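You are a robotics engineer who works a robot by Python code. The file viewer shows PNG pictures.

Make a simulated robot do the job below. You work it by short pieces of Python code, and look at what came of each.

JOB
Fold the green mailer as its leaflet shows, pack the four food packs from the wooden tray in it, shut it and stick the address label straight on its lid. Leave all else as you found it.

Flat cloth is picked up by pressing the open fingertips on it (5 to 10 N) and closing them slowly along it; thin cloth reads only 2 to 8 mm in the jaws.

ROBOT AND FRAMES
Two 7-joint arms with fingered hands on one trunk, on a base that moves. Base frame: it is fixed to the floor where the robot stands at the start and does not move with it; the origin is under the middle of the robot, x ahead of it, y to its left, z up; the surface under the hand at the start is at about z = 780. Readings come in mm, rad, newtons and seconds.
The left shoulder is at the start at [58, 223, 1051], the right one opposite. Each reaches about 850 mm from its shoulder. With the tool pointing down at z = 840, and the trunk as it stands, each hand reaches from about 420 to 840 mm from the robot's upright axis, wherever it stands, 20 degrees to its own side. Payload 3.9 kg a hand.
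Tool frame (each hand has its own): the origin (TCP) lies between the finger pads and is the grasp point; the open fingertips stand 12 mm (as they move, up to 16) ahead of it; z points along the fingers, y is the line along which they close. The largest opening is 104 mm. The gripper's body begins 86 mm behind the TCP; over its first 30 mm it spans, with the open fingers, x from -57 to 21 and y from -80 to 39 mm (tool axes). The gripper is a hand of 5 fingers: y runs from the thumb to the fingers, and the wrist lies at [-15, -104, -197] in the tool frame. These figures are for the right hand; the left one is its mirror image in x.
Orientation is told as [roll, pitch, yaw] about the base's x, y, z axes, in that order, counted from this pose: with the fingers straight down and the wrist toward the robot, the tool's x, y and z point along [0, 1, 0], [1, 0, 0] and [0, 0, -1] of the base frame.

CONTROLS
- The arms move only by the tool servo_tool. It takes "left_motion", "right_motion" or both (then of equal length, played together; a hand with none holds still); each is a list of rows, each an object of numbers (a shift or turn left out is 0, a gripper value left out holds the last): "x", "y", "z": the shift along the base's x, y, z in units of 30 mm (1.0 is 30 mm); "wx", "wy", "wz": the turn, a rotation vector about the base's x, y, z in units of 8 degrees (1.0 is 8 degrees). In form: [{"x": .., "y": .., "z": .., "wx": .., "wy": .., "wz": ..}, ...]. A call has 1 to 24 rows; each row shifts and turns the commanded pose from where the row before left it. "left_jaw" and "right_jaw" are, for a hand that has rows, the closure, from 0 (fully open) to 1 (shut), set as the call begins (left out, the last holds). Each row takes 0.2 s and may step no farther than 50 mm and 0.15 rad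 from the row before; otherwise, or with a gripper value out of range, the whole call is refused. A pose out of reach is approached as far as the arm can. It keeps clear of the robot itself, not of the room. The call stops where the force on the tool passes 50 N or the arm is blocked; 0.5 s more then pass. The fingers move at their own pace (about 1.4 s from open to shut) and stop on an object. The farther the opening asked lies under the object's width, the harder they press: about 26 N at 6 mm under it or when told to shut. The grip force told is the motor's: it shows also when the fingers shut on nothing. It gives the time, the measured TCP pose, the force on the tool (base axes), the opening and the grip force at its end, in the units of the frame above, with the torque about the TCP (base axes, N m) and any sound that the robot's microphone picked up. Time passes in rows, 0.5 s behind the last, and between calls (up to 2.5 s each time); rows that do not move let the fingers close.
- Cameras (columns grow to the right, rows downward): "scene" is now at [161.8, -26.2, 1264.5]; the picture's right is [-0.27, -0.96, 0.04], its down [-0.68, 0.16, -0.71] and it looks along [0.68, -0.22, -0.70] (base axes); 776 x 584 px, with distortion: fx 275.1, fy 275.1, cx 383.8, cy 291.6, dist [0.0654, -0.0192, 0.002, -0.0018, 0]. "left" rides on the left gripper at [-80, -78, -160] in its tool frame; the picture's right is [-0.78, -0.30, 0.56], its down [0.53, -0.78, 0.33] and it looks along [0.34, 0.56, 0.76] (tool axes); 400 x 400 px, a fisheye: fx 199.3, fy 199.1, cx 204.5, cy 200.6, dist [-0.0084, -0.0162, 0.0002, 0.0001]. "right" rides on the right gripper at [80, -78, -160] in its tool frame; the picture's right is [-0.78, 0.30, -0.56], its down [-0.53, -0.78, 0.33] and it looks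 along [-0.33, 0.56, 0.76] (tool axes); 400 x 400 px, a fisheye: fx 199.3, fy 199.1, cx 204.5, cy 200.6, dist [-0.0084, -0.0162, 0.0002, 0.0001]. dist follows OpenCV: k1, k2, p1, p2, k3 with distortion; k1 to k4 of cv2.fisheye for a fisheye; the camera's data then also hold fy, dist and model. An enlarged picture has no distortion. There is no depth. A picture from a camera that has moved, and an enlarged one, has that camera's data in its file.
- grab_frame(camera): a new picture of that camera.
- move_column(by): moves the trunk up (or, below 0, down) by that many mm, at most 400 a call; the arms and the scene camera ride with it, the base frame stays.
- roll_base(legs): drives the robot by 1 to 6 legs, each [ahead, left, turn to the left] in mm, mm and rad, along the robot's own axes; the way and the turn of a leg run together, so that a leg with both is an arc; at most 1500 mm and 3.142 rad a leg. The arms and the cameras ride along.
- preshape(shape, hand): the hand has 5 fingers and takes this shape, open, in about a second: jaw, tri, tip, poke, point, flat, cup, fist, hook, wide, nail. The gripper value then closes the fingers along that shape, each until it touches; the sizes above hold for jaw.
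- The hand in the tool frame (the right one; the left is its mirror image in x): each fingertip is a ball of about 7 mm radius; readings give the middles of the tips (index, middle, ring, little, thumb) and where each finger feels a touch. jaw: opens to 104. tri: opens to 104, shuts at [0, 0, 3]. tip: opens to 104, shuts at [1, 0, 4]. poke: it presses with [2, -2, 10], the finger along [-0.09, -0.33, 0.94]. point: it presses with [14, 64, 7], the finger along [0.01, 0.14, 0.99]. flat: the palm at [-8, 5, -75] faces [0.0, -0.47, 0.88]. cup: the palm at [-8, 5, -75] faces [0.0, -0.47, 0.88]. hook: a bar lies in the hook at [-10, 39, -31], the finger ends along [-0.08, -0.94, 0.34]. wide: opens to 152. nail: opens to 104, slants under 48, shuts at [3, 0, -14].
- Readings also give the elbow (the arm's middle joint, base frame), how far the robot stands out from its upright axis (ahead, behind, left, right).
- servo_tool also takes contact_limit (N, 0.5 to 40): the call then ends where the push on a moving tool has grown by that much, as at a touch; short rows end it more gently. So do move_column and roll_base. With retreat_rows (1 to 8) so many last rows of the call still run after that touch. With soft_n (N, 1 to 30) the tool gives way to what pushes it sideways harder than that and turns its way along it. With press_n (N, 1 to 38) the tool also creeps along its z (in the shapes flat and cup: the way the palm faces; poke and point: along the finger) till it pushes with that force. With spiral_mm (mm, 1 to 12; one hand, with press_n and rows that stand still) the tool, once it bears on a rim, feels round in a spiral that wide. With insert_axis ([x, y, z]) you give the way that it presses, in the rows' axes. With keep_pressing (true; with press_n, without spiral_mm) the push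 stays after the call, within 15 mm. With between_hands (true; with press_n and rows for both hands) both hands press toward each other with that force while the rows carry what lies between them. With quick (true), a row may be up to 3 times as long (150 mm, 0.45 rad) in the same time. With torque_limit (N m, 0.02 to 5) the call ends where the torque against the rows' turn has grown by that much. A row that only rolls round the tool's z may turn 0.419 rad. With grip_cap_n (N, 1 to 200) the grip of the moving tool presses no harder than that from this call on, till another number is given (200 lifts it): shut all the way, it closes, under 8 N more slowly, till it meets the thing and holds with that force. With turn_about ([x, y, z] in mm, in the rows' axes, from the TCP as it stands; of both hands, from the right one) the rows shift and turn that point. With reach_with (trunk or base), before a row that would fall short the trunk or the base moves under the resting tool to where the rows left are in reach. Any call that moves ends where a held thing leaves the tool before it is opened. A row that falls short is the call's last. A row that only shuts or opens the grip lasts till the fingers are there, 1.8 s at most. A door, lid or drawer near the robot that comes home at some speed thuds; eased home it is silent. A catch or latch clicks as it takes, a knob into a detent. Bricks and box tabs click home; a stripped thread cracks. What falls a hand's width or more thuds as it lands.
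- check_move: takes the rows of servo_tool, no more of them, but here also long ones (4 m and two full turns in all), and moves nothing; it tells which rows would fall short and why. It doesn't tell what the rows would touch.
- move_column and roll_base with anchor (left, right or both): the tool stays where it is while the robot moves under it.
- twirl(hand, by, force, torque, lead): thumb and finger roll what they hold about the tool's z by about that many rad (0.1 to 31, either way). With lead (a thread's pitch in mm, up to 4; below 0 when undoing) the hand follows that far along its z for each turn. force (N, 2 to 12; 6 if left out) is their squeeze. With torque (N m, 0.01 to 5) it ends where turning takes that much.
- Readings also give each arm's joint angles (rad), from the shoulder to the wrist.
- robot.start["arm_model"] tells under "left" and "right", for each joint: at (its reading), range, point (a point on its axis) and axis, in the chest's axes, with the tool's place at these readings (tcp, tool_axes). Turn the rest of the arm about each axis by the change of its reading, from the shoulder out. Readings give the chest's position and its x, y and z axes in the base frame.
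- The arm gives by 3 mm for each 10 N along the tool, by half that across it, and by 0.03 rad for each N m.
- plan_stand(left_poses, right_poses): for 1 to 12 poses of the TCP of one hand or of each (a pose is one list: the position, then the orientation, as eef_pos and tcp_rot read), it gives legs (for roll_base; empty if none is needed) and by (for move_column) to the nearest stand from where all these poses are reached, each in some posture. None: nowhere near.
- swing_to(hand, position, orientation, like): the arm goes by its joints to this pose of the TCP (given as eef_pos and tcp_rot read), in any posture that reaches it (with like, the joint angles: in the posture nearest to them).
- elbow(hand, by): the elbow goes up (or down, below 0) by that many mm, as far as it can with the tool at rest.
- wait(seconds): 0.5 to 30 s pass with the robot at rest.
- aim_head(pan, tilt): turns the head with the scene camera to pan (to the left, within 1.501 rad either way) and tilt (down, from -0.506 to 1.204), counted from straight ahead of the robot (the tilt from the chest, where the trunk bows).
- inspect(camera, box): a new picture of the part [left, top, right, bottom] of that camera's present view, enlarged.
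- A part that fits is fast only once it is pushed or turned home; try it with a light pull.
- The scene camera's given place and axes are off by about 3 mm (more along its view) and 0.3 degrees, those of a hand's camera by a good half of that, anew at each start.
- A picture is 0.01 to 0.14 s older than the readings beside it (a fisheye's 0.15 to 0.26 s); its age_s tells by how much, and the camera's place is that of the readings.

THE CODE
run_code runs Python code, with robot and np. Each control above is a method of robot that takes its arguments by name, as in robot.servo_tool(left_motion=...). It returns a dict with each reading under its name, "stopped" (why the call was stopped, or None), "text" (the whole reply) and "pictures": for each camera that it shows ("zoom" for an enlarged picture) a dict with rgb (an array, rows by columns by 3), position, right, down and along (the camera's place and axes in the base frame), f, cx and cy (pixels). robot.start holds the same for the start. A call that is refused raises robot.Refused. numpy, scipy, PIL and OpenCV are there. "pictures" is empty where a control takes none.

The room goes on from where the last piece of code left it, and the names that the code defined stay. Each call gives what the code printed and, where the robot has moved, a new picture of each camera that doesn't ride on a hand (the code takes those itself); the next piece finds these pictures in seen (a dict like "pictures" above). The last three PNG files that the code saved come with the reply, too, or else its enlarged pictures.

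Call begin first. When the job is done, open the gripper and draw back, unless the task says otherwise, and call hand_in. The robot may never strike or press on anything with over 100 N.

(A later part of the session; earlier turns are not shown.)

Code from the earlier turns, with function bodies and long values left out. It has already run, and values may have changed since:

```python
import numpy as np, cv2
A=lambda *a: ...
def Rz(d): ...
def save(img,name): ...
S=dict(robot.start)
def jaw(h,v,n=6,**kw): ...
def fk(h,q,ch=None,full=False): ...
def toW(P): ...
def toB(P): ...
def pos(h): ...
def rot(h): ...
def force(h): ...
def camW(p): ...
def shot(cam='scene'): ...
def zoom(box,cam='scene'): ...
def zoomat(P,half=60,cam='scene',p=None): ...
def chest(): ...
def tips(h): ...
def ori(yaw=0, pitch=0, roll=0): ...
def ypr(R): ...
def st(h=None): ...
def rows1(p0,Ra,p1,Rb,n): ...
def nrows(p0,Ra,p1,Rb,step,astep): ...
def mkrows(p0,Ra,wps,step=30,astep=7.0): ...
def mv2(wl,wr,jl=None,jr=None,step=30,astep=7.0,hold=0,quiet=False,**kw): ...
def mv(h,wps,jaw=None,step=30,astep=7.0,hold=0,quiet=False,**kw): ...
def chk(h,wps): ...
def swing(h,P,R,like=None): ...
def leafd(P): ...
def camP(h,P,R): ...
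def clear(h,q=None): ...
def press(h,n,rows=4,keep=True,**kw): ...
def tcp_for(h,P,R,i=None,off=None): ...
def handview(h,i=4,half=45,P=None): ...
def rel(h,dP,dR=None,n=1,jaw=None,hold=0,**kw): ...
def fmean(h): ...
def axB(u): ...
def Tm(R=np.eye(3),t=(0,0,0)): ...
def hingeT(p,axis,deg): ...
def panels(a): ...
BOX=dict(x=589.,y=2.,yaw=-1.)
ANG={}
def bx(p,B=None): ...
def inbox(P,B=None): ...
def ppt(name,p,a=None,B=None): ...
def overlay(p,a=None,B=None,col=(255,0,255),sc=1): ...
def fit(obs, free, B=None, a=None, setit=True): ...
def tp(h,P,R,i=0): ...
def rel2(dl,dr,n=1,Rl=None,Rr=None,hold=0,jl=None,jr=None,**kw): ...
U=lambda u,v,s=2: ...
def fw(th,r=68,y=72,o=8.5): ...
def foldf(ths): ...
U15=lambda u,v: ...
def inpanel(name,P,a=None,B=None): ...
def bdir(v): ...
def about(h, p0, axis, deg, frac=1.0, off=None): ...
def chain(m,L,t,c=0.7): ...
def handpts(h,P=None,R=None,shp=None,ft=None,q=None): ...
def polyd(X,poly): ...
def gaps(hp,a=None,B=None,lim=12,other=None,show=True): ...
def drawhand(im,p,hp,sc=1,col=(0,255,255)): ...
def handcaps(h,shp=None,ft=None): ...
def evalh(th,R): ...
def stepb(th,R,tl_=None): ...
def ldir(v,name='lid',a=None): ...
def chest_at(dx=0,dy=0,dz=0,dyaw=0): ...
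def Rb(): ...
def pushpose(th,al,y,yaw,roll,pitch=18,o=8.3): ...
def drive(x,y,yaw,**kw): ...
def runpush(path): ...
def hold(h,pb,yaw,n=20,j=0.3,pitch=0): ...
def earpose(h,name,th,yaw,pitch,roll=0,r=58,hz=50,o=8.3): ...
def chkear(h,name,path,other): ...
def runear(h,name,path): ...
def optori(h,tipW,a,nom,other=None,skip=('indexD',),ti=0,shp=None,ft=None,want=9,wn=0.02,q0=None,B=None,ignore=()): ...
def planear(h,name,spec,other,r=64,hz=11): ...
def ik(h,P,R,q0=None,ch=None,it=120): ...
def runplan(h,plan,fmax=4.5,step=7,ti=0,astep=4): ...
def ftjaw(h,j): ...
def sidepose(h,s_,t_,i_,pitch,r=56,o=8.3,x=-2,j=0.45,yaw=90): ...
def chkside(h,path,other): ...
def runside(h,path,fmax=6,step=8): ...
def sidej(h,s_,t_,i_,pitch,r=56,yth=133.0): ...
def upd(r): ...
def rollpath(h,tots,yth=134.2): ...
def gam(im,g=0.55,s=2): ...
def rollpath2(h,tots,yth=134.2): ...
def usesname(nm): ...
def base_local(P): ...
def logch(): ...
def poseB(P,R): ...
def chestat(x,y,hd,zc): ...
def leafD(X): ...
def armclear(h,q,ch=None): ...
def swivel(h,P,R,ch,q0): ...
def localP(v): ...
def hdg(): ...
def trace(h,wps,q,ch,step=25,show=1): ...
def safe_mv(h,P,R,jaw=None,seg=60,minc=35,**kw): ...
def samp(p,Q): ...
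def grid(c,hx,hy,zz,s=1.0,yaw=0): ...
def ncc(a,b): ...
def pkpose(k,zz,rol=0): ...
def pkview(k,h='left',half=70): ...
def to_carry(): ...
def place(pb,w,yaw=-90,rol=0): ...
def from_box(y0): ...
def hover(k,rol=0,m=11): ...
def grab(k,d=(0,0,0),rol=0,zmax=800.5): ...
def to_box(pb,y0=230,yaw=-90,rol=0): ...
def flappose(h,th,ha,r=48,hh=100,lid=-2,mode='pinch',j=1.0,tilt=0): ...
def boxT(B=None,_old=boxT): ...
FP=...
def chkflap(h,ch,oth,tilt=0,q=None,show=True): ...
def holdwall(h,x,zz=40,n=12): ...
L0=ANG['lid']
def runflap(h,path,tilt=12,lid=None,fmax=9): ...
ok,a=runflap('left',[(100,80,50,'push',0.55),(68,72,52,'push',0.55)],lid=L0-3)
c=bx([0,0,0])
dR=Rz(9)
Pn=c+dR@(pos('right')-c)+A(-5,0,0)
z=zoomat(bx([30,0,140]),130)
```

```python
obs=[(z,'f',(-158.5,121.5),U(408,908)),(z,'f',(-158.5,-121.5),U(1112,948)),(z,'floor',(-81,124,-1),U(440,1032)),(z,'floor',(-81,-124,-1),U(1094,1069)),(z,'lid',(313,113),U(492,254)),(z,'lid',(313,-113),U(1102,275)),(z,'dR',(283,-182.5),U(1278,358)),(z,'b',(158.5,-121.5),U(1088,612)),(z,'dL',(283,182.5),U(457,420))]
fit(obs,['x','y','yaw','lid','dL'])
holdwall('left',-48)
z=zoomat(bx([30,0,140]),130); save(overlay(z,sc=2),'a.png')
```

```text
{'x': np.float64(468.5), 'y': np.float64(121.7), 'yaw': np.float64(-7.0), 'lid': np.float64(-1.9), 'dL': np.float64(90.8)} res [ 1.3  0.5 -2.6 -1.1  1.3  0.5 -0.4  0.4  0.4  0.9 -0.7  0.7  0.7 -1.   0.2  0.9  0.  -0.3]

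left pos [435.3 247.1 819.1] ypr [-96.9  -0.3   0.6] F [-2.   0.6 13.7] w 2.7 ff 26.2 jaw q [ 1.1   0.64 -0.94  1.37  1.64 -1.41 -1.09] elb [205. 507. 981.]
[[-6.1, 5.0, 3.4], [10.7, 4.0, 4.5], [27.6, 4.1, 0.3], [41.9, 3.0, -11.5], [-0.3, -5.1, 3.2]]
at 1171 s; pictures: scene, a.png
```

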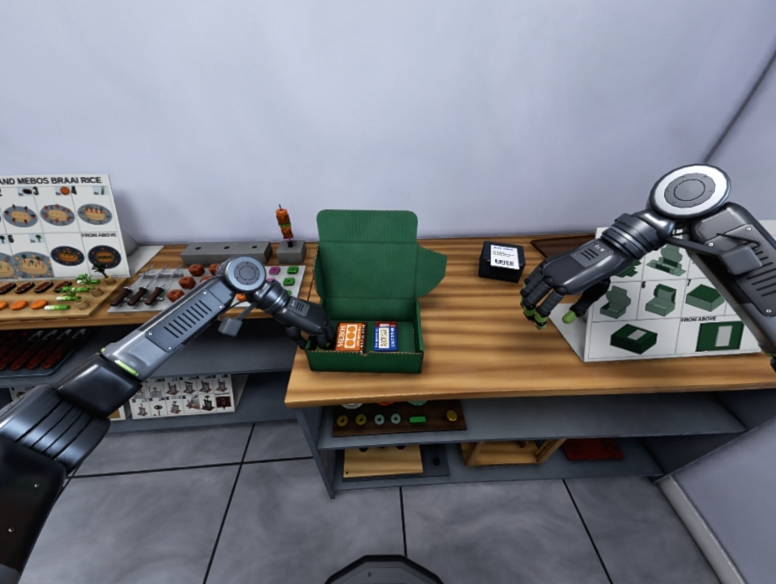

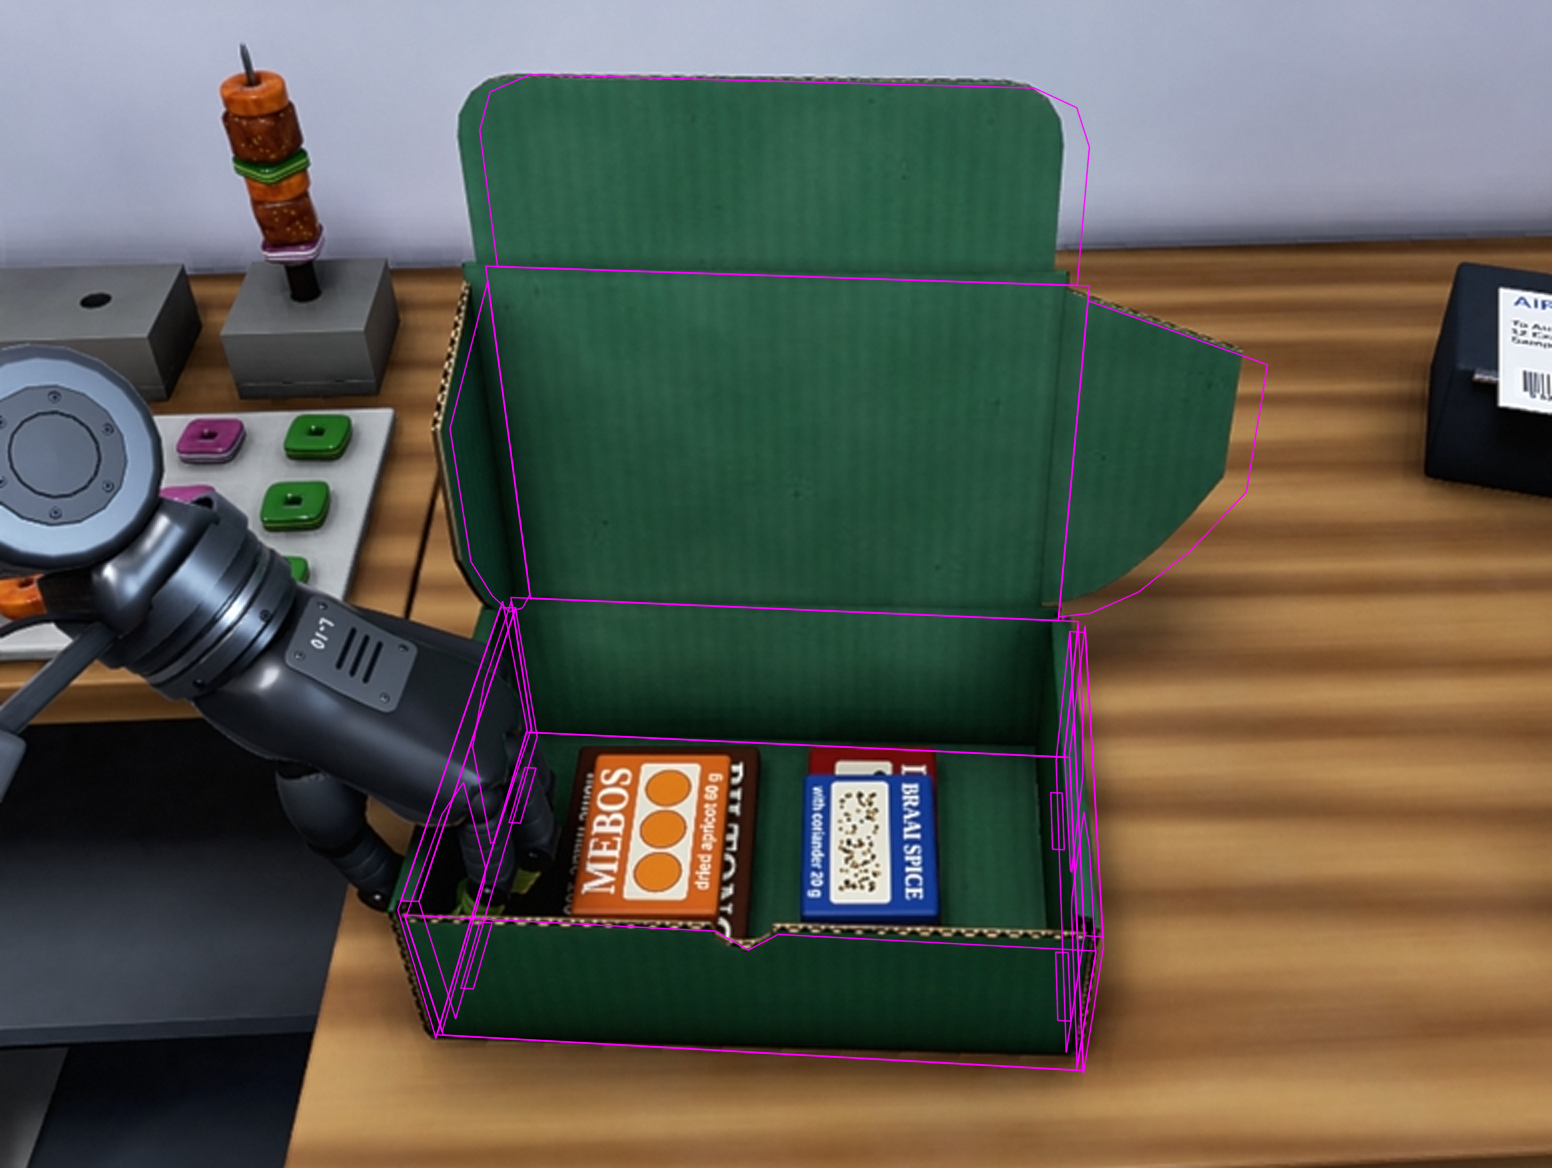

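```python
obs=[(z,'f',(-158.5,121.5),U(398,916)),(z,'f',(-158.5,-121.5),U(1098,934)),(z,'floor',(-81,124,-1),U(432,1036)),(z,'floor',(-81,-124,-1),U(1080,1054)),(z,'lid',(313,113),U(463,263)),(z,'lid',(313,-113),U(1068,272)),(z,'dR',(283,-182.5),U(1242,351)),(z,'dL',(283,182.5),U(436,430))]
fit(obs,['x','y','yaw','lid','dL']); L0=ANG['lid']
oth=handpts('left')
FR=[(0,0,130,'pinch',0.45),(0,0,48,'pinch',0.45)]+FP[3:7]+[(60,70,48,'pinch',1),(75,80,48,'pinch',1),(85,86,48,'pinch',1),(85,84,50,'push',0.55),(110,84,50,'push',0.55),(134,84,50,'push',0.55)]
for th,ha,r_,mode,j in FR[-5:]:
    P,R,a,ft=flappose('right',th,ha,r_,mode=mode,j=j,tilt=12,lid=L0); print(th,gaps(handpts('right',P,R,'jaw',ft),a,lim=30,other=oth,show=False).items().__class__ and {k:v for k,v in gaps(handpts('right',P,R,'jaw',ft),a,lim=30,other=oth,show=False).items() if k[1]!='dR' and k[1]!='lid'})
P,R,a,ft=flappose('right',0,0,130,tilt=12,lid=L0); print(P,P+R@A(-15,-104,-197))
r=chk('right',[(P+A(-110,0,30),R),(P,R)]+[flappose('right',th,ha,r_,mode=mode,j=j,tilt=12,lid=L0)[:2] for th,ha,r_,mode,j in FR])
```

```text
{'x': np.float64(472.6), 'y': np.float64(125.1), 'yaw': np.float64(-4.9), 'lid': np.float64(-1.8), 'dL': np.float64(91.0)} res [ 1.5 -0.  -3.2 -1.4  0.6  1.8 -0.5  0.4  1.1  1.5 -0.2  1.1  0.9 -1.1  0.  -0.7]
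75 {}
85 {}
85 {}
110 {}
134 {}
[ 547.18 -125.12  959.29] [ 430.05 -311.63  996.  ]
every row is in reach
right fingertips at the last pose, as now bent (base frame): [[534.0, 17.0, 970.0], [528.0, 18.0, 954.0], [520.0, 19.0, 940.0], [504.0, 21.0, 928.0], [540.0, 69.0, 965.0]]
at 1171 s; pictures: scene
```

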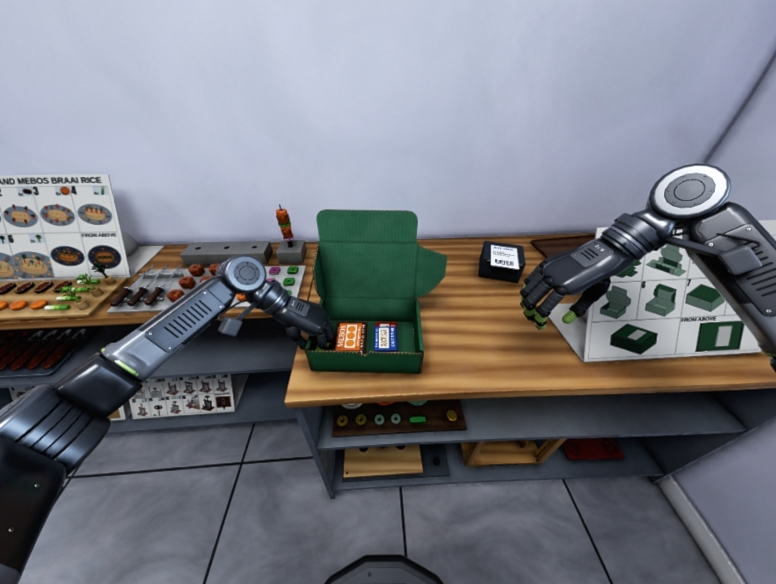

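```python
P,R,a,ft=flappose('right',0,0,115,tilt=12,lid=L0)
mv('right',[(P+A(-120,0,30),R)],jaw=0.45); print(clear('right')); mv('right',[(P,R)],step=20,contact_limit=5,hold=1); print(clear('right'))
ok,a=runflap('right',[(0,0,48,'pinch',0.45)])
jaw('right',1,n=6,grip_cap_n=200); print(S['right_touch'],S['right_width'])
if ok and S['right_touch']:
    ok,a=runflap('right',FR[2:9],fmax=11)
z=zoomat(bx([60,-40,170]),120); save(overlay(z,a,sc=2),'a.png')
```

```text
right pos [ 429.1 -109.1  990.8] ypr [-30.8 -26.8  76.6] F [-0.4 -0.1 -0.1] w 55.5 ff 0.1 jaw q [ 0.81  1.11 -0.73  1.74  2.16 -0.55  0.57] elb [  31. -396. 1004.]
{'upper': (371, 165), 'fore': (152, 167), 'wrist': (153, 196), 'cam': (206, 299)}
right pos [ 549.1 -109.3  959.3] ypr [-30.5 -26.2  76.7] F [-0.6  0.5 -0.3] w 55.5 ff 0.1 jaw q [ 1.02  0.74 -0.77  1.17  2.13 -0.76  0.37] elb [ 129. -324.  977.]
{'upper': (273, 136), 'fore': (51, 138), 'wrist': (67, 165), 'cam': (120, 268)}
(0, 0, 'pinch') err 2.8 F [ 0.  -0.  -0.1] w 55.5 [] [ 1.06  0.68 -0.88  1.26  2.04 -0.61  0.51]
[[7.8, -1.6, 4.9], [-11.3, -2.2, 4.2], [-28.8, -1.7, 0.9], None, [0.6, -4.4, 2.6]] 0.0
(10, 18, 'pinch') err 2.3 F [ 0.7 -4.2  4.7] w 0.0 [0, 1, 2, 3, 4] [ 1.12  0.83 -1.12  1.6   0.91 -0.3   1.81]
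(20, 34, 'pinch') err 2.7 F [ 0.3 -3.6  5.2] w 0.0 [0, 1, 2, 3, 4] [ 0.83  0.66 -0.76  1.82  0.25 -0.76  2.19]
(30, 46, 'pinch') err 2.6 F [-0.3 -2.5  7. ] w 0.0 [0, 1, 2, 3, 4] [ 0.77  0.55 -0.74  1.89 -0.03 -1.02  2.33]
(45, 59, 'pinch') err 2.1 F [-1.  -2.6  8.5] w 0.0 [0, 1, 2, 3, 4] [ 0.76  0.38 -0.76  1.91 -0.3  -1.32  2.4 ]
(60, 70, 'pinch') err 1.9 F [-2.5 -2.7 10.2] w 0.0 [0, 1, 2, 3, 4] [ 0.78  0.25 -0.82  1.85 -0.49 -1.55  2.44]
(75, 80, 'pinch') err 1.2 F [-1.8 -2.5  6.1] w 0.0 [0, 1, 2, 3, 4] [ 0.83  0.12 -0.88  1.74 -0.64 -1.72  2.49]
(85, 86, 'pinch') err 1.7 F [-1.7 -2.9  5.7] w 0.0 [0, 1, 2, 4] [ 0.85  0.04 -0.9   1.65 -0.72 -1.8   2.51]
at 1197 s; pictures: scene, a.png
```

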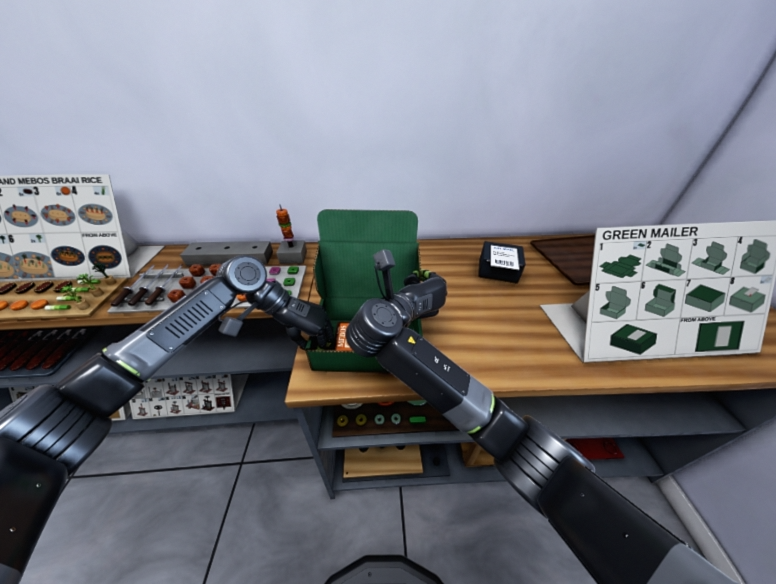

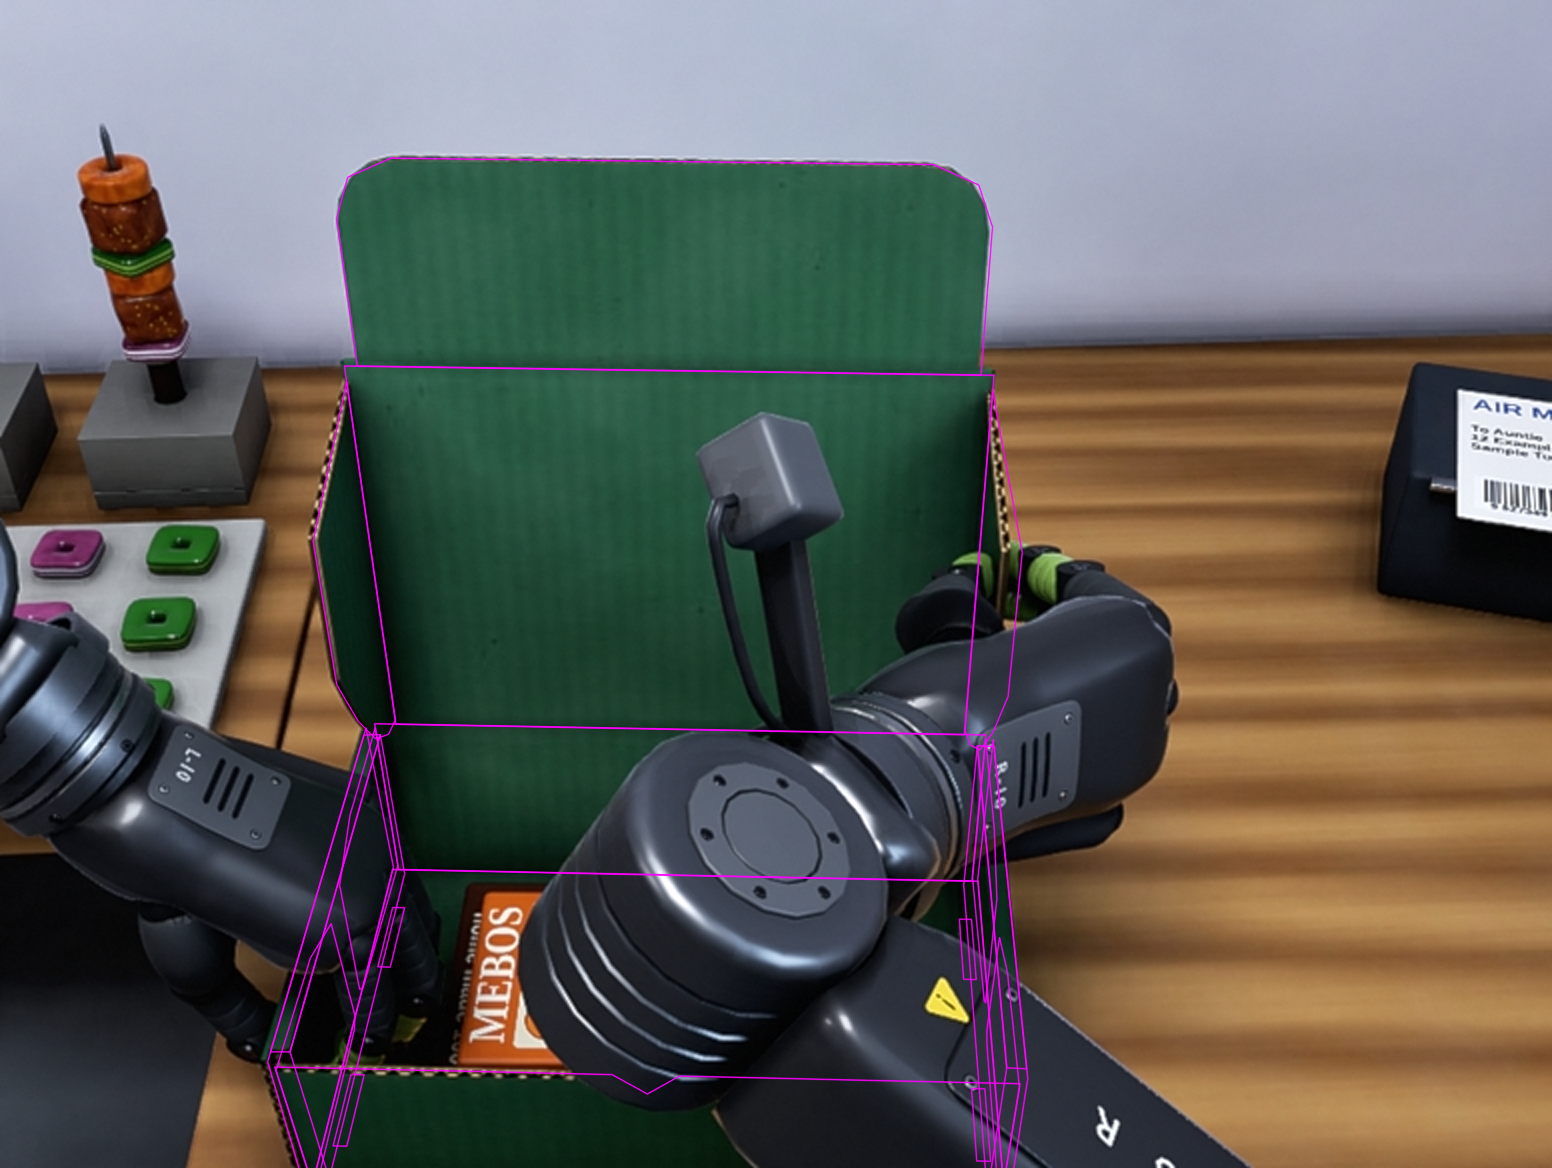

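```python
jaw('right',0.55,n=5)
ok,a=runflap('right',[(88,82,50,'push',0.55),(102,82,50,'push',0.55),(114,82,50,'push',0.55)])
ok,a=runflap('right',[(126,82,50,'push',0.55)],lid=L0-3)
ok,a=runflap('right',[(100,80,50,'push',0.55),(68,72,52,'push',0.55)],lid=L0-2)
mv('right',[(pos('right')+Rb()@A(-70,-10,10),None)],step=15,contact_limit=4,quiet=True)
mv('right',[(bx([-130,-230,220]),Rb()@ori(50,25,20))],step=30)
ANG['dR']=87
z=zoomat(bx([60,0,170]),110); save(overlay(z,sc=2),'a.png')
```

```text
(88, 82, 'push') err 6.0 F [-0.  -1.6 -0.4] w 47.3 [0, 1, 2] [ 0.84  0.02 -0.9   1.67 -0.7  -1.78  2.49]
(102, 82, 'push') err 2.0 F [ 0.4 -1.7 -0.5] w 47.2 [0, 1] [ 0.84 -0.01 -0.92  1.65 -0.73 -1.79  2.49]
(114, 82, 'push') err 1.0 F [-0.2 -1.7 -0.7] w 47.2 [0, 1] [ 0.86 -0.04 -0.92  1.62 -0.74 -1.78  2.51]
(126, 82, 'push') err 1.4 F [ 0.1 -1.9 -0.9] w 47.2 [0] [ 0.92 -0.05 -0.95  1.56 -0.65 -1.82  2.52]
(100, 80, 'push') err 2.1 F [-0.  -0.5 -0.1] w 47.2 [0] [ 0.89  0.04 -0.95  1.68 -0.62 -1.81  2.5 ]
(68, 72, 'push') err 1.0 F [ 0.1  0.1 -0.1] w 46.9 [] [ 0.83  0.19 -0.89  1.84 -0.5  -1.66  2.45]
right pos [ 324.7  -93.3 1002.8] ypr [44.9 24.6 20.1] F [-0.1  0.4  0.5] w 46.9 ff 0.1 jaw q [ 1.32  1.38 -1.16  2.1   2.04 -0.64 -0.16] elb [ -11. -426. 1098.]
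at 1216 s; pictures: scene, a.png
```

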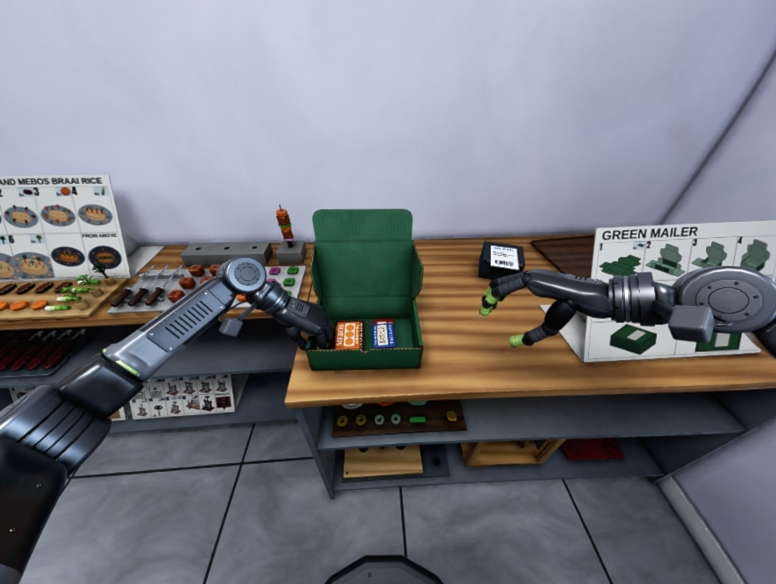

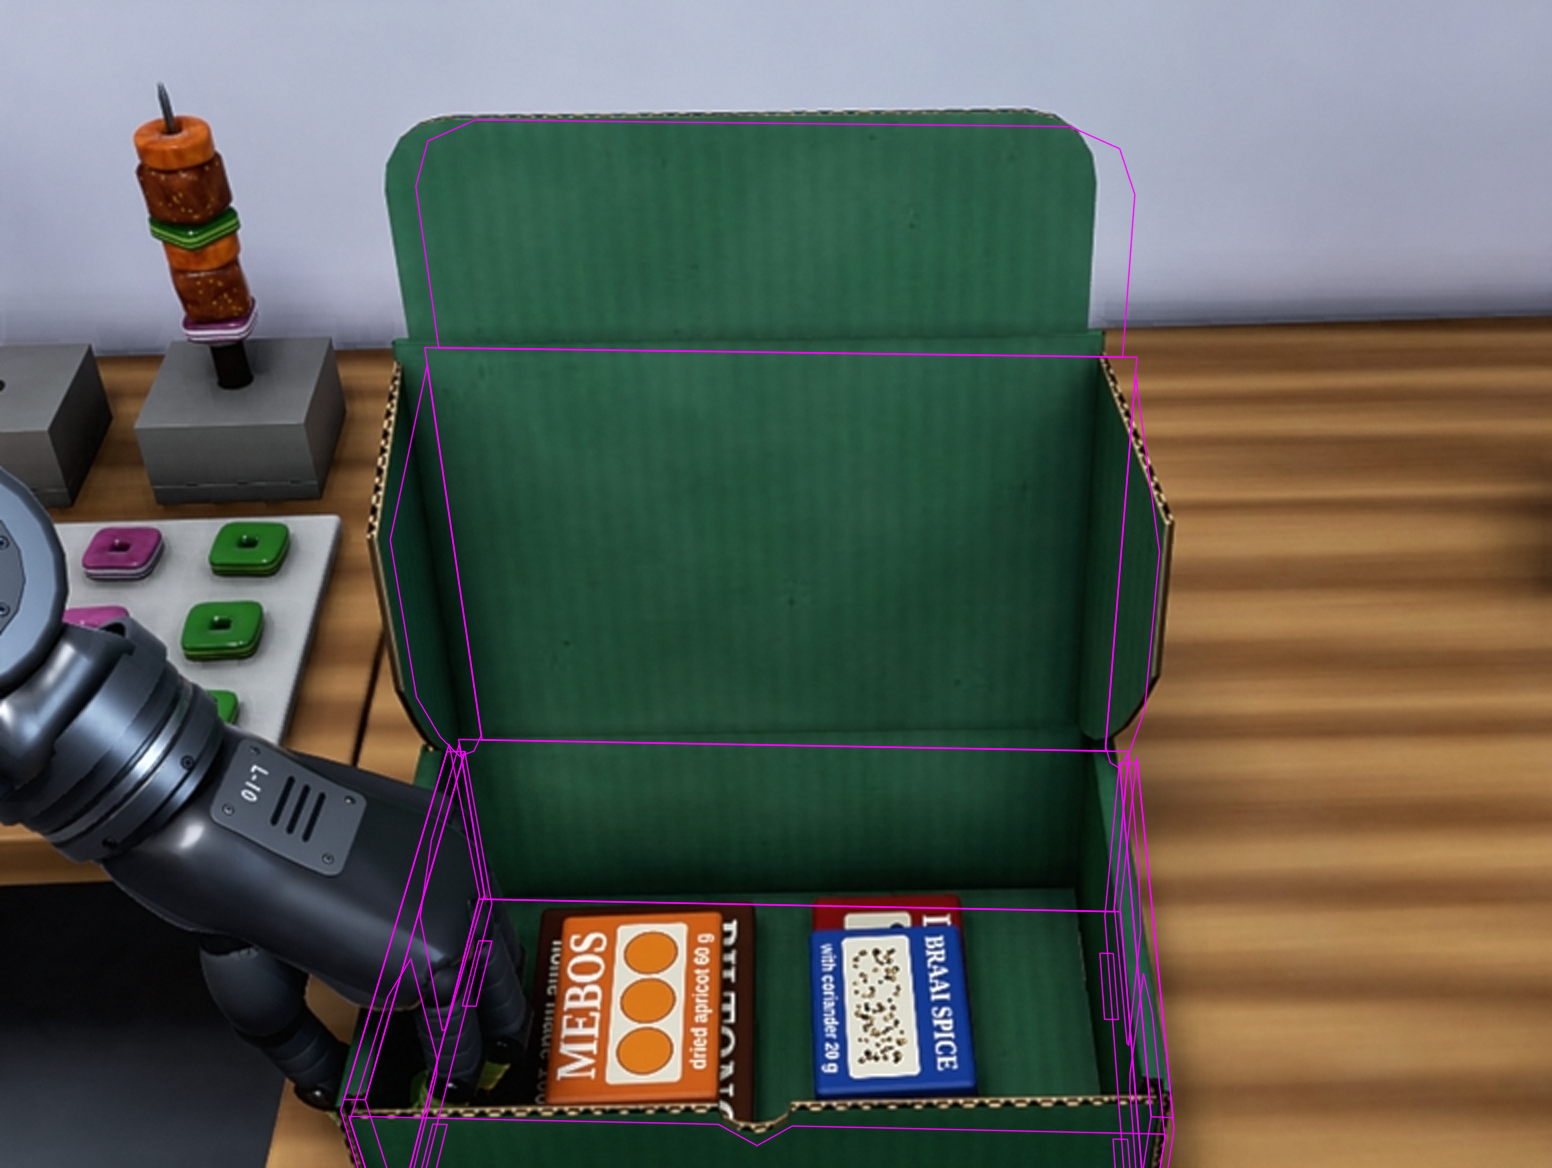

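```python
obs=[(z,'f',(-158.5,121.5),U(345,1113)),(z,'f',(-158.5,-121.5),U(1166,1101)),(z,'lid',(313,113),U(394,339)),(z,'lid',(313,-113),U(1104,331)),(z,'dR',(283,-182.5),U(1170,523)),(z,'dL',(283,182.5),U(372,538)),(z,'floor',(80,-116,1),U(1074,887))]
fit(obs,['x','y','yaw','lid','dL','dR']); L0=ANG['lid']
P,R,a,ft=flappose('right',60,72,52,mode='push',j=0.55,tilt=12,lid=L0)
mv('right',[(P+Rb()@A(-70,-10,10),R)],jaw=0.55,quiet=True); mv('right',[(P,R)],step=12,contact_limit=3)
ok,a=runflap('right',[(80,78,50,'push',0.55),(100,82,50,'push',0.55),(114,82,50,'push',0.55)])
ok,a=runflap('right',[(128,82,50,'push',0.55)],lid=L0-4)
z=zoomat(bx([60,-40,170]),90); save(overlay(z,a,sc=2),'a.png')
```

```text
{'x': np.float64(479.3), 'y': np.float64(129.0), 'yaw': np.float64(-2.0), 'lid': np.float64(-2.2), 'dL': np.float64(91.1), 'dR': np.float64(78.3)} res [ 1.6  0.9 -2.7 -0.9  1.   2.8 -0.3  2.3 -0.1 -0.8 -0.  -1.5  0.8 -0.6]
right pos [520.1   9.9 965.6] ypr [-80.1  -6.1  71.9] F [0.3 0.9 0.5] w 46.9 ff 0.0 jaw q [ 0.8   0.18 -0.84  1.81 -0.51 -1.55  2.43] elb [ 148. -163.  875.]
(80, 78, 'push') err 1.9 F [ 0.1 -0.4  0.7] w 47.2 [0] [ 0.82  0.08 -0.87  1.73 -0.62 -1.65  2.46]
(100, 82, 'push') err 1.0 F [ 0.4 -1.3  0.2] w 47.3 [0] [ 0.86  0.01 -0.92  1.64 -0.68 -1.73  2.48]
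(114, 82, 'push') err 1.2 F [ 0.6 -1.9 -0. ] w 47.5 [0] [ 0.86 -0.03 -0.92  1.6  -0.7  -1.73  2.5 ]
(128, 82, 'push') err 2.9 F [-0.3 -2.   0.1] w 47.0 [0] [ 0.95 -0.05 -0.94  1.53 -0.59 -1.77  2.51]
at 1228 s; pictures: scene, a.png
```

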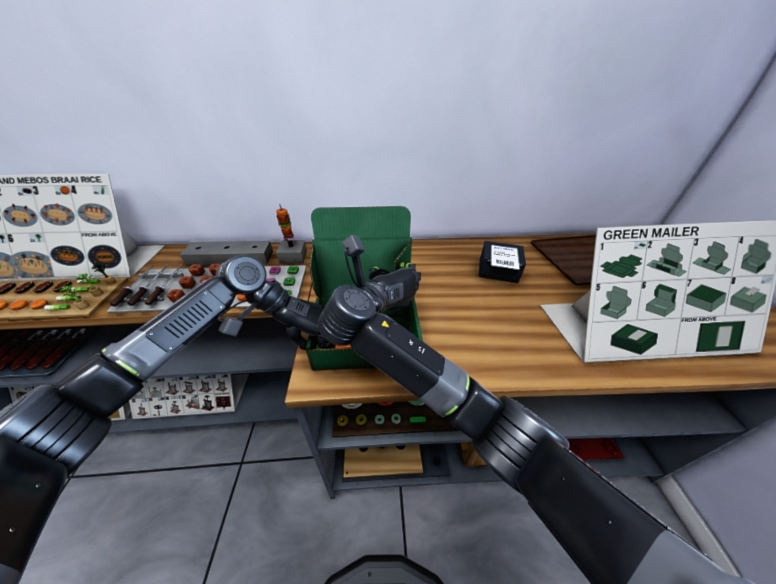

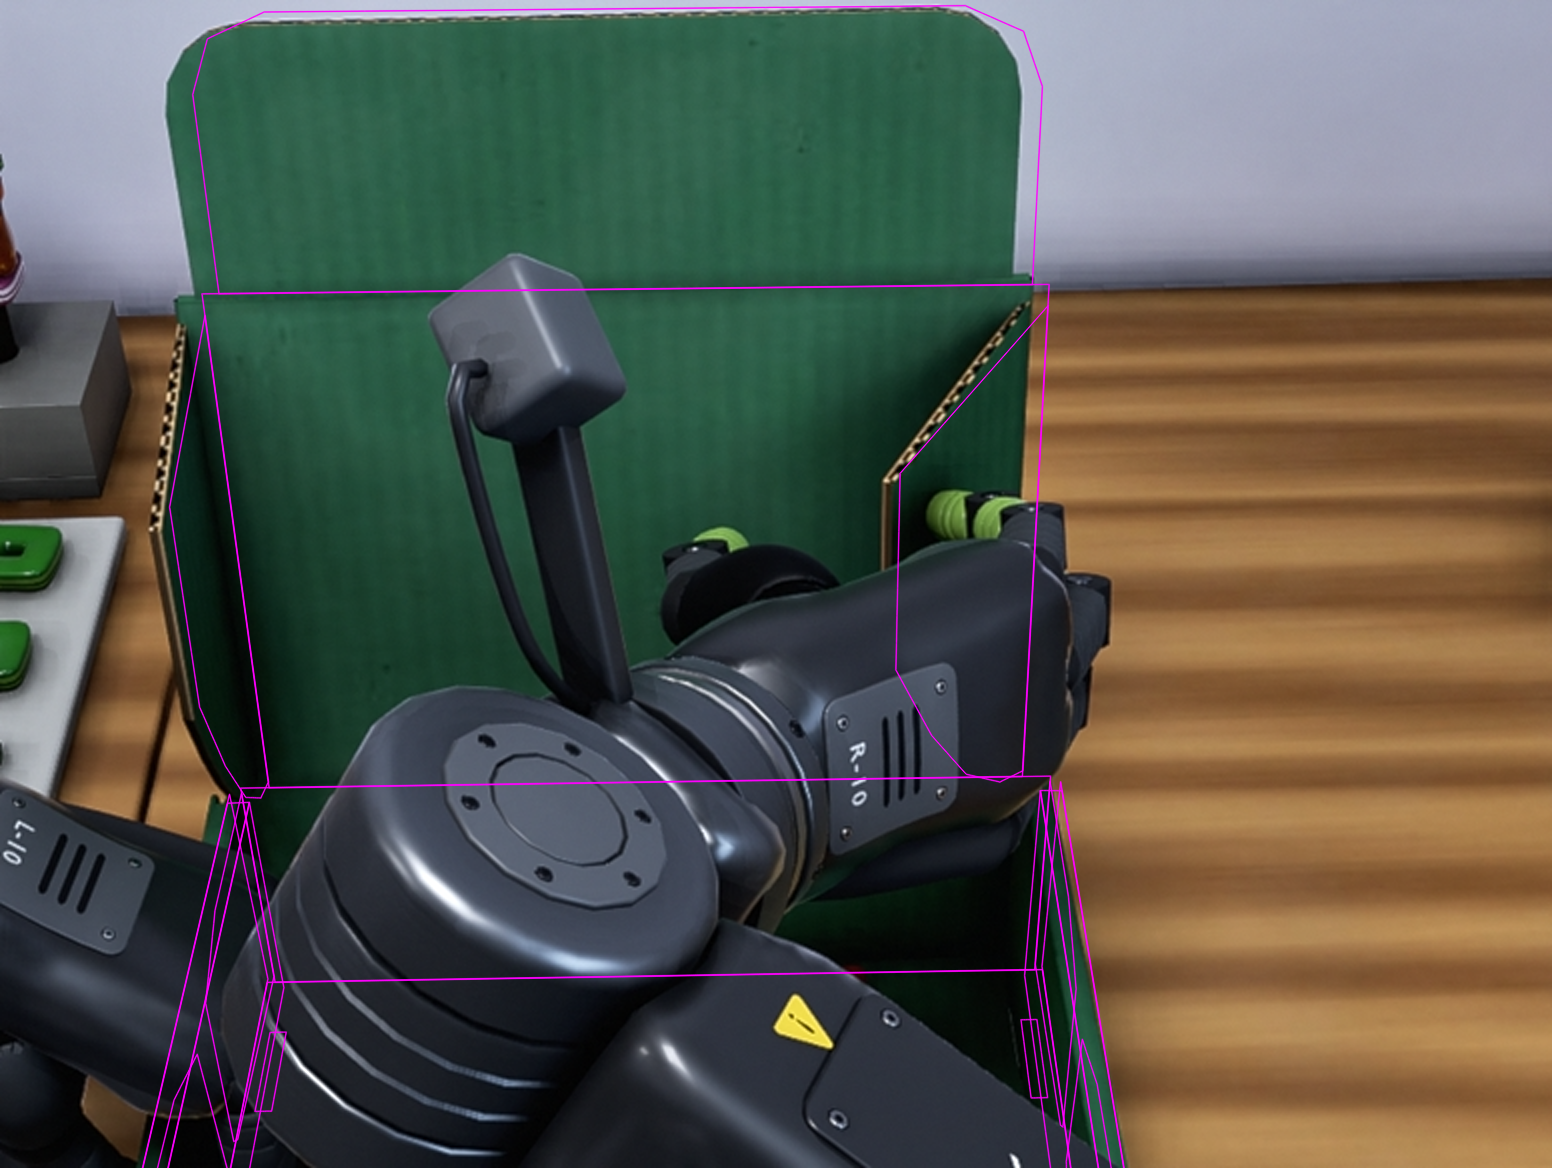

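```python
ok,a=runflap('right',[(100,80,50,'push',0.55),(72,74,52,'push',0.55)],lid=L0-2)
mv('right',[(pos('right')+Rb()@A(-70,-10,10),None)],step=15,contact_limit=4,quiet=True)
mv('right',[(bx([-130,-230,240]),Rb()@ori(40,25,10))],step=30)
ANG['dR']=87; BOX.update(yaw=-0.5,x=482,y=132)
z=zoomat(bx([30,0,140]),130); save(overlay(z,sc=2),'a.png')
```

```text
(100, 80, 'push') err 2.4 F [-0.2 -0.4  0. ] w 47.3 [] [ 0.9   0.04 -0.92  1.66 -0.58 -1.74  2.48]
(72, 74, 'push') err 0.8 F [ 0.1 -0.2  0.5] w 47.3 [] [ 0.86  0.17 -0.9   1.78 -0.49 -1.64  2.46]
right pos [ 340.3  -96.4 1021.1] ypr [38.  24.7  9.8] F [-0.2  0.3  0.5] w 47.3 ff 0.0 jaw q [ 1.33  1.36 -1.06  2.19  1.62 -0.68  0.2 ] elb [  -3. -427. 1096.]
at 1238 s; pictures: scene, a.png
```

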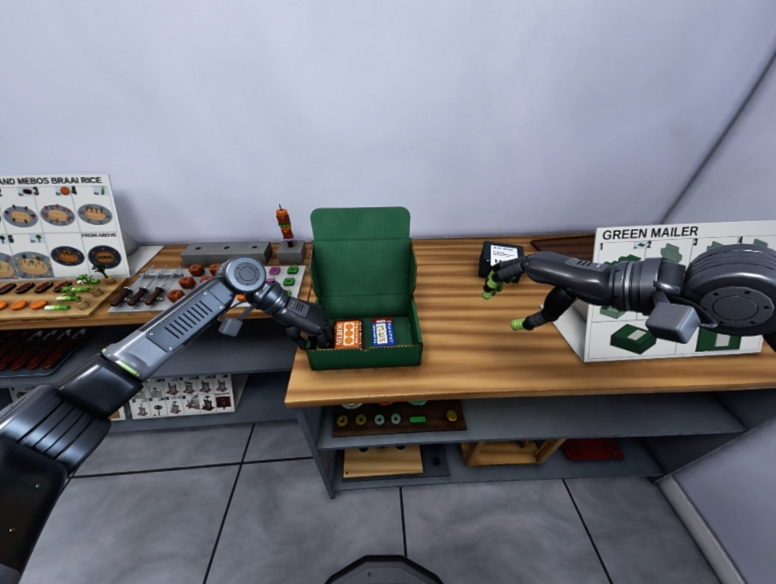

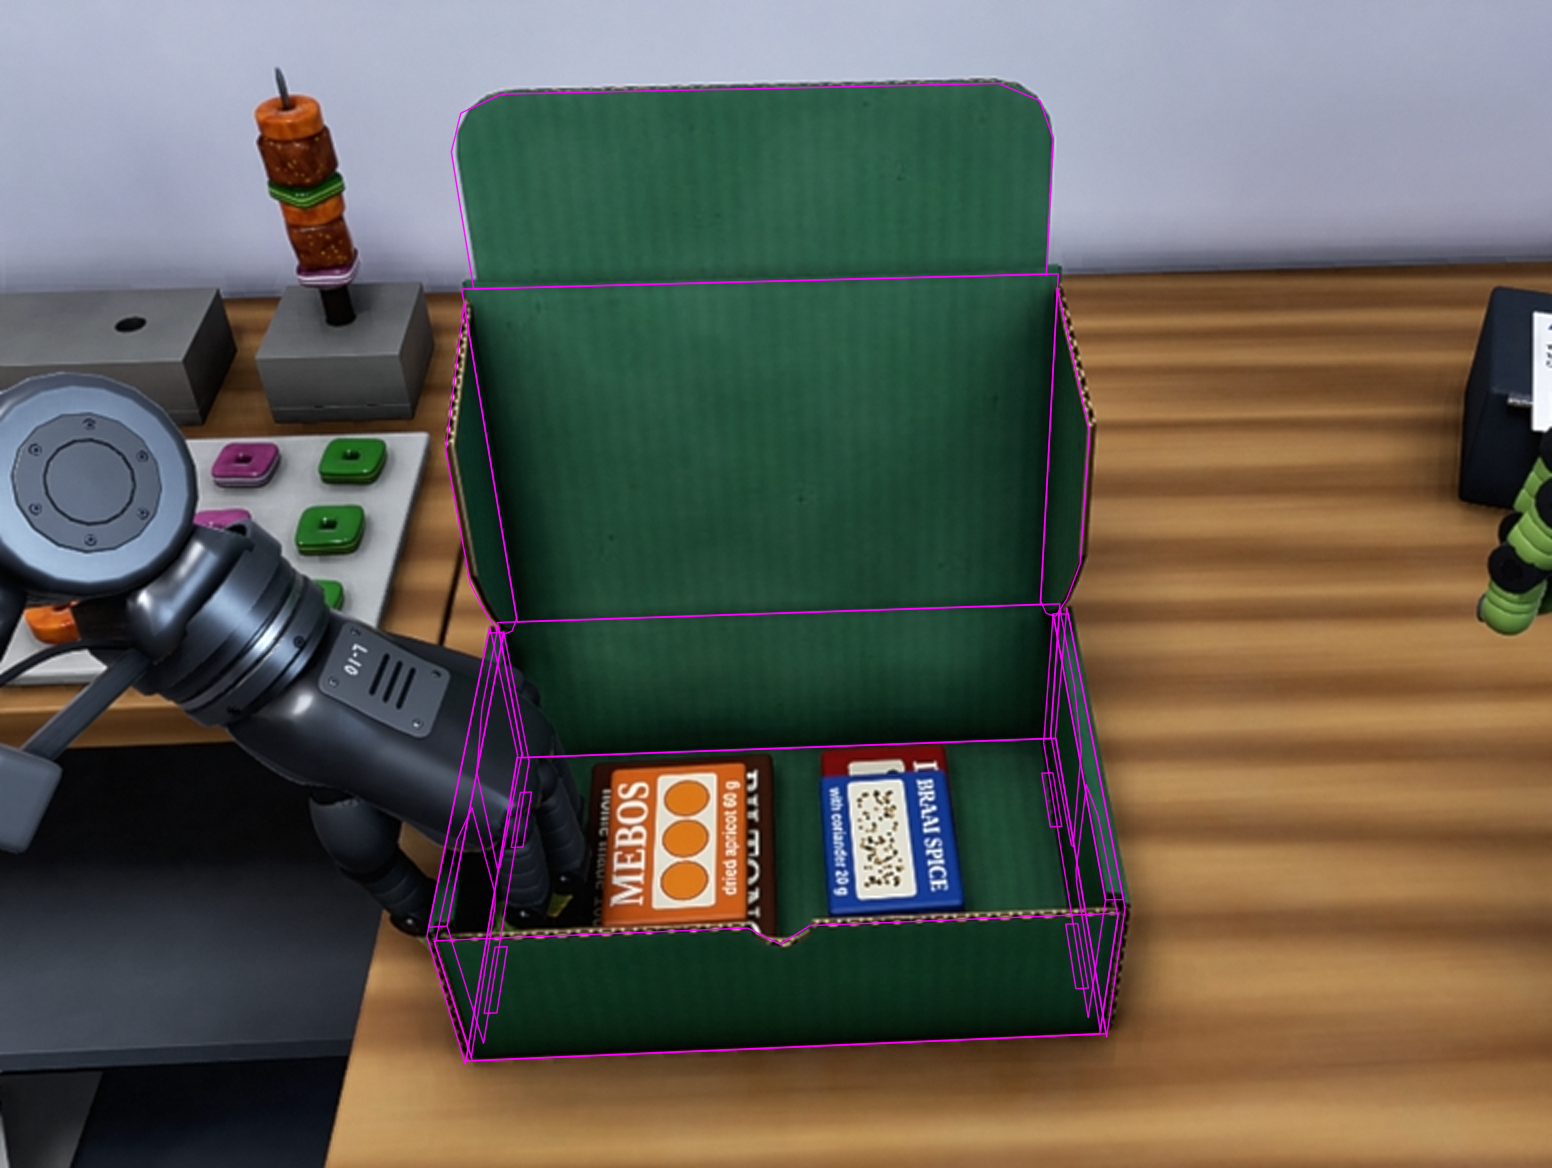

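```python
BOX.update(x=483,y=131,yaw=-0.5); ANG.update(dR=86,dL=91,lid=-2.2); L0=-2.2
def tuckpose(h,th,ha,lid,r=45,y=-10,j=1.0,mode='pinch'):
    a=dict(ANG); a['lid']=lid; a['tuck']=th; b=dict(a); b['tuck']=ha
    T=boxT()@panels(b)['tuck'][0]; zt=-T[:3,0]; yt=-T[:3,2]; R=np.column_stack([np.cross(yt,zt),yt,zt]); ft=ftjaw(h,j)
    P=ppt('tuck',(313+r,y,0),a) if mode=='pinch' else ppt('tuck',(313+r,y-11,-8.5),a)-R@ft[1]
    return P,R,a,ft
TP=[(0,18,L0,105,0.4,'pinch'),(0,14,L0,45,0.4,'pinch'),(0,10,L0,45,1,'pinch'),(10,22,L0,45,1,'pinch'),(22,38,L0,45,1,'pinch'),(36,52,L0-1,45,1,'pinch'),(50,64,L0-2,45,1,'pinch'),(65,76,L0-4,45,1,'pinch'),(80,86,L0-6,45,1,'pinch'),(95,95,L0-9,45,1,'pinch'),(108,102,L0-12,45,1,'pinch')]
oth=handpts('left'); q=None; wp=[]
for th,ha,lid,r_,j,mode in TP:
    P,R,a,ft=tuckpose('right',th,ha,lid,r_,j=j); q,e1,e2,pts=ik('right',P,R,q); wp.append((P,R))
    g=gaps(handpts('right',P,R,'jaw',ft,q=q),a,lim=25,other=oth,show=False)
    print(th,q.round(2),round(e1,1),'elb',pts[3].round(),'wr',inbox(pts[5]).round(),{k:v for k,v in g.items() if k[1]!='tuck'})
r=chk('right',[(wp[0][0]+A(-120,-60,10),wp[0][1])]+wp)
```

```text
0 [ 1.86 -0.03 -1.27  0.84  0.91 -1.33  0.81] 0.1 elb [ 249.  -92. 1186.] wr [-29. -25. 508.] {}
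0 [ 1.77 -0.01 -1.3   0.9   0.91 -1.33  0.85] 0.1 elb [ 254. -101. 1156.] wr [-23. -25. 458.] {}
0 [ 1.79 -0.06 -1.28  0.78  0.97 -1.35  0.77] 0.1 elb [ 253.  -84. 1163.] wr [-10. -25. 466.] {}
10 [ 1.75  0.09 -1.35  1.14  0.78 -1.3   1.03] 0.0 elb [ 254. -131. 1148.] wr [-55. -25. 438.] {}
22 [ 1.7   0.19 -1.45  1.44  0.46 -1.28  1.31] 0.0 elb [ 251. -164. 1130.] wr [-103.  -25.  388.] {}
36 [ 1.65  0.23 -1.54  1.57  0.14 -1.3   1.5 ] 0.0 elb [ 248. -177. 1110.] wr [-130.  -25.  337.] {}
50 [ 1.59  0.24 -1.61  1.63 -0.14 -1.34  1.64] 0.2 elb [ 246. -181. 1089.] wr [-144.  -25.  289.] {}
65 [ 1.52  0.23 -1.68  1.6  -0.4  -1.38  1.76] 0.1 elb [ 245. -178. 1068.] wr [-147.  -25.  242.] {}
80 [ 1.47  0.21 -1.74  1.54 -0.6  -1.41  1.87] 0.1 elb [ 243. -172. 1050.] wr [-142.  -25.  201.] {}
95 [ 1.43  0.18 -1.78  1.44 -0.74 -1.43  1.96] 0.1 elb [ 242. -162. 1035.] wr [-131.  -25.  168.] {}
108 [ 1.39  0.15 -1.8   1.34 -0.84 -1.44  2.04] 0.0 elb [ 240. -151. 1023.] wr [-119.  -25.  143.] {('wrist', 'f'): 20.6, ('fore', 'f'): 24.4, ('cam', 'other'): 13.8}
every row is in reach
right fingertips at the last pose, as now bent (base frame): [[604.0, 87.0, 1037.0], [601.0, 71.0, 1038.0], [595.0, 55.0, 1038.0], [579.0, 43.0, 1042.0], [596.0, 83.0, 977.0]]
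at 1238 s; pictures: scene
```

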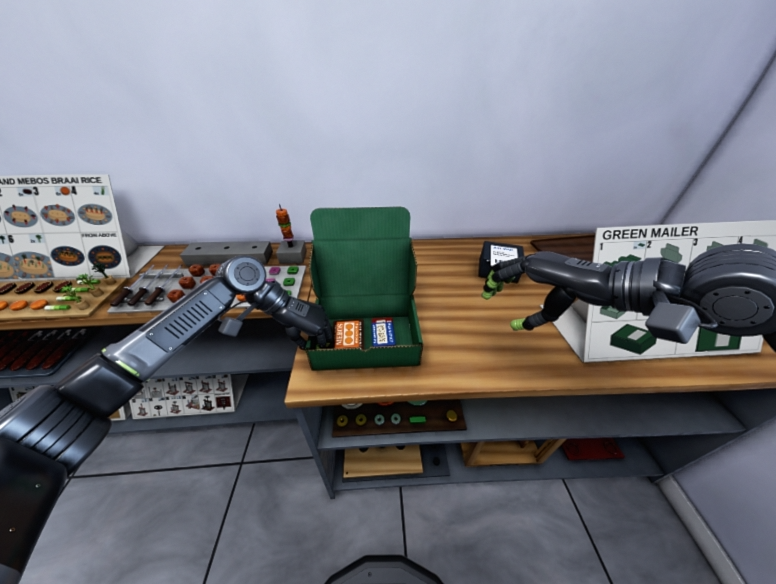

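```python
def runtuck(h,path,y=-20,fmax=9):
    for th,ha,lid,r_,j,mode in path:
        P,R,a,ft=tuckpose(h,th,ha,lid,r_,y,j,mode)
        r=mv(h,[(P,R)],jaw=j,step=10,astep=4,hold=2,quiet=True); F=Rb().T@fmean(h)
        print((th,ha,round(lid)),'err',round(np.linalg.norm(pos(h)-P),1),'F',F.round(1),'w',S[h+'_width'],[i for i,t in enumerate(S[h+'_touch'] or []) if t],np.round(S[h+'_joint angles'],2))
        if (r['stopped'] and 'held thing' not in r['stopped']) or np.linalg.norm(F)>fmax or np.linalg.norm(pos(h)-P)>8: print('halted'); return False,a
    return True,a
P,R,a,ft=tuckpose('right',*TP[0][:4],y=-20)
mv('right',[(P+A(-130,-70,10),R)],jaw=0.35,quiet=True); mv('right',[(P,R)],step=15,contact_limit=3)
ok,a=runtuck('right',[(0,14,L0,45,0.4,'pinch'),(0,8,L0,45,0.4,'pinch')])
jaw('right',1,n=6,grip_cap_n=200); print(S['right_touch'],S['right_width'])
if ok and S['right_touch']: ok,a=runtuck('right',TP[3:7])
z=zoomat(bx([30,0,170]),150); save(overlay(z,a,sc=2),'a.png')
```

```text
right pos [ 594.6  109.4 1114.2] ypr [-0.4 11.7 -0.1] F [-0.7  0.4  0.8] w 66.3 ff 0.1 jaw q [ 1.85  0.01 -1.29  0.91  0.92 -1.33  0.83] elb [ 252. -110. 1186.]
(0, 14, -2) err 3.6 F [-0.   0.2 -0.1] w 62.4 [] [ 1.79  0.03 -1.34  0.95  0.94 -1.32  0.87]
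(0, 8, -2) err 1.6 F [ 0.   0.2 -0.1] w 62.4 [] [ 1.82 -0.04 -1.34  0.77  1.06 -1.35  0.76]
[[5.9, -2.2, 3.9], [-11.6, -2.2, 1.9], [-27.3, -1.8, 0.7], [-43.0, -1.2, -12.3], [-1.0, -4.8, 2.7]] 0.0
(10, 22, -2) err 2.0 F [-0.8 -0.2  0.7] w 0.0 [0, 1, 2, 3, 4] [ 1.78  0.13 -1.41  1.18  0.83 -1.28  1.05]
(22, 38, -2) err 1.6 F [-2.   1.3  0.3] w 0.0 [0, 1, 2, 3, 4] [ 1.74  0.23 -1.5   1.47  0.5  -1.26  1.34]
(36, 52, -3) err 2.2 F [-1.6 -1.5  0.8] w 0.0 [0, 1, 2, 3, 4] [ 1.7   0.26 -1.59  1.61  0.18 -1.3   1.54]
(50, 64, -4) err 1.5 F [-2.  -1.2  2.8] w 0.0 [0, 1, 2, 3, 4] [ 1.63  0.27 -1.67  1.65 -0.12 -1.34  1.69]
at 1259 s; pictures: scene, a.png
```

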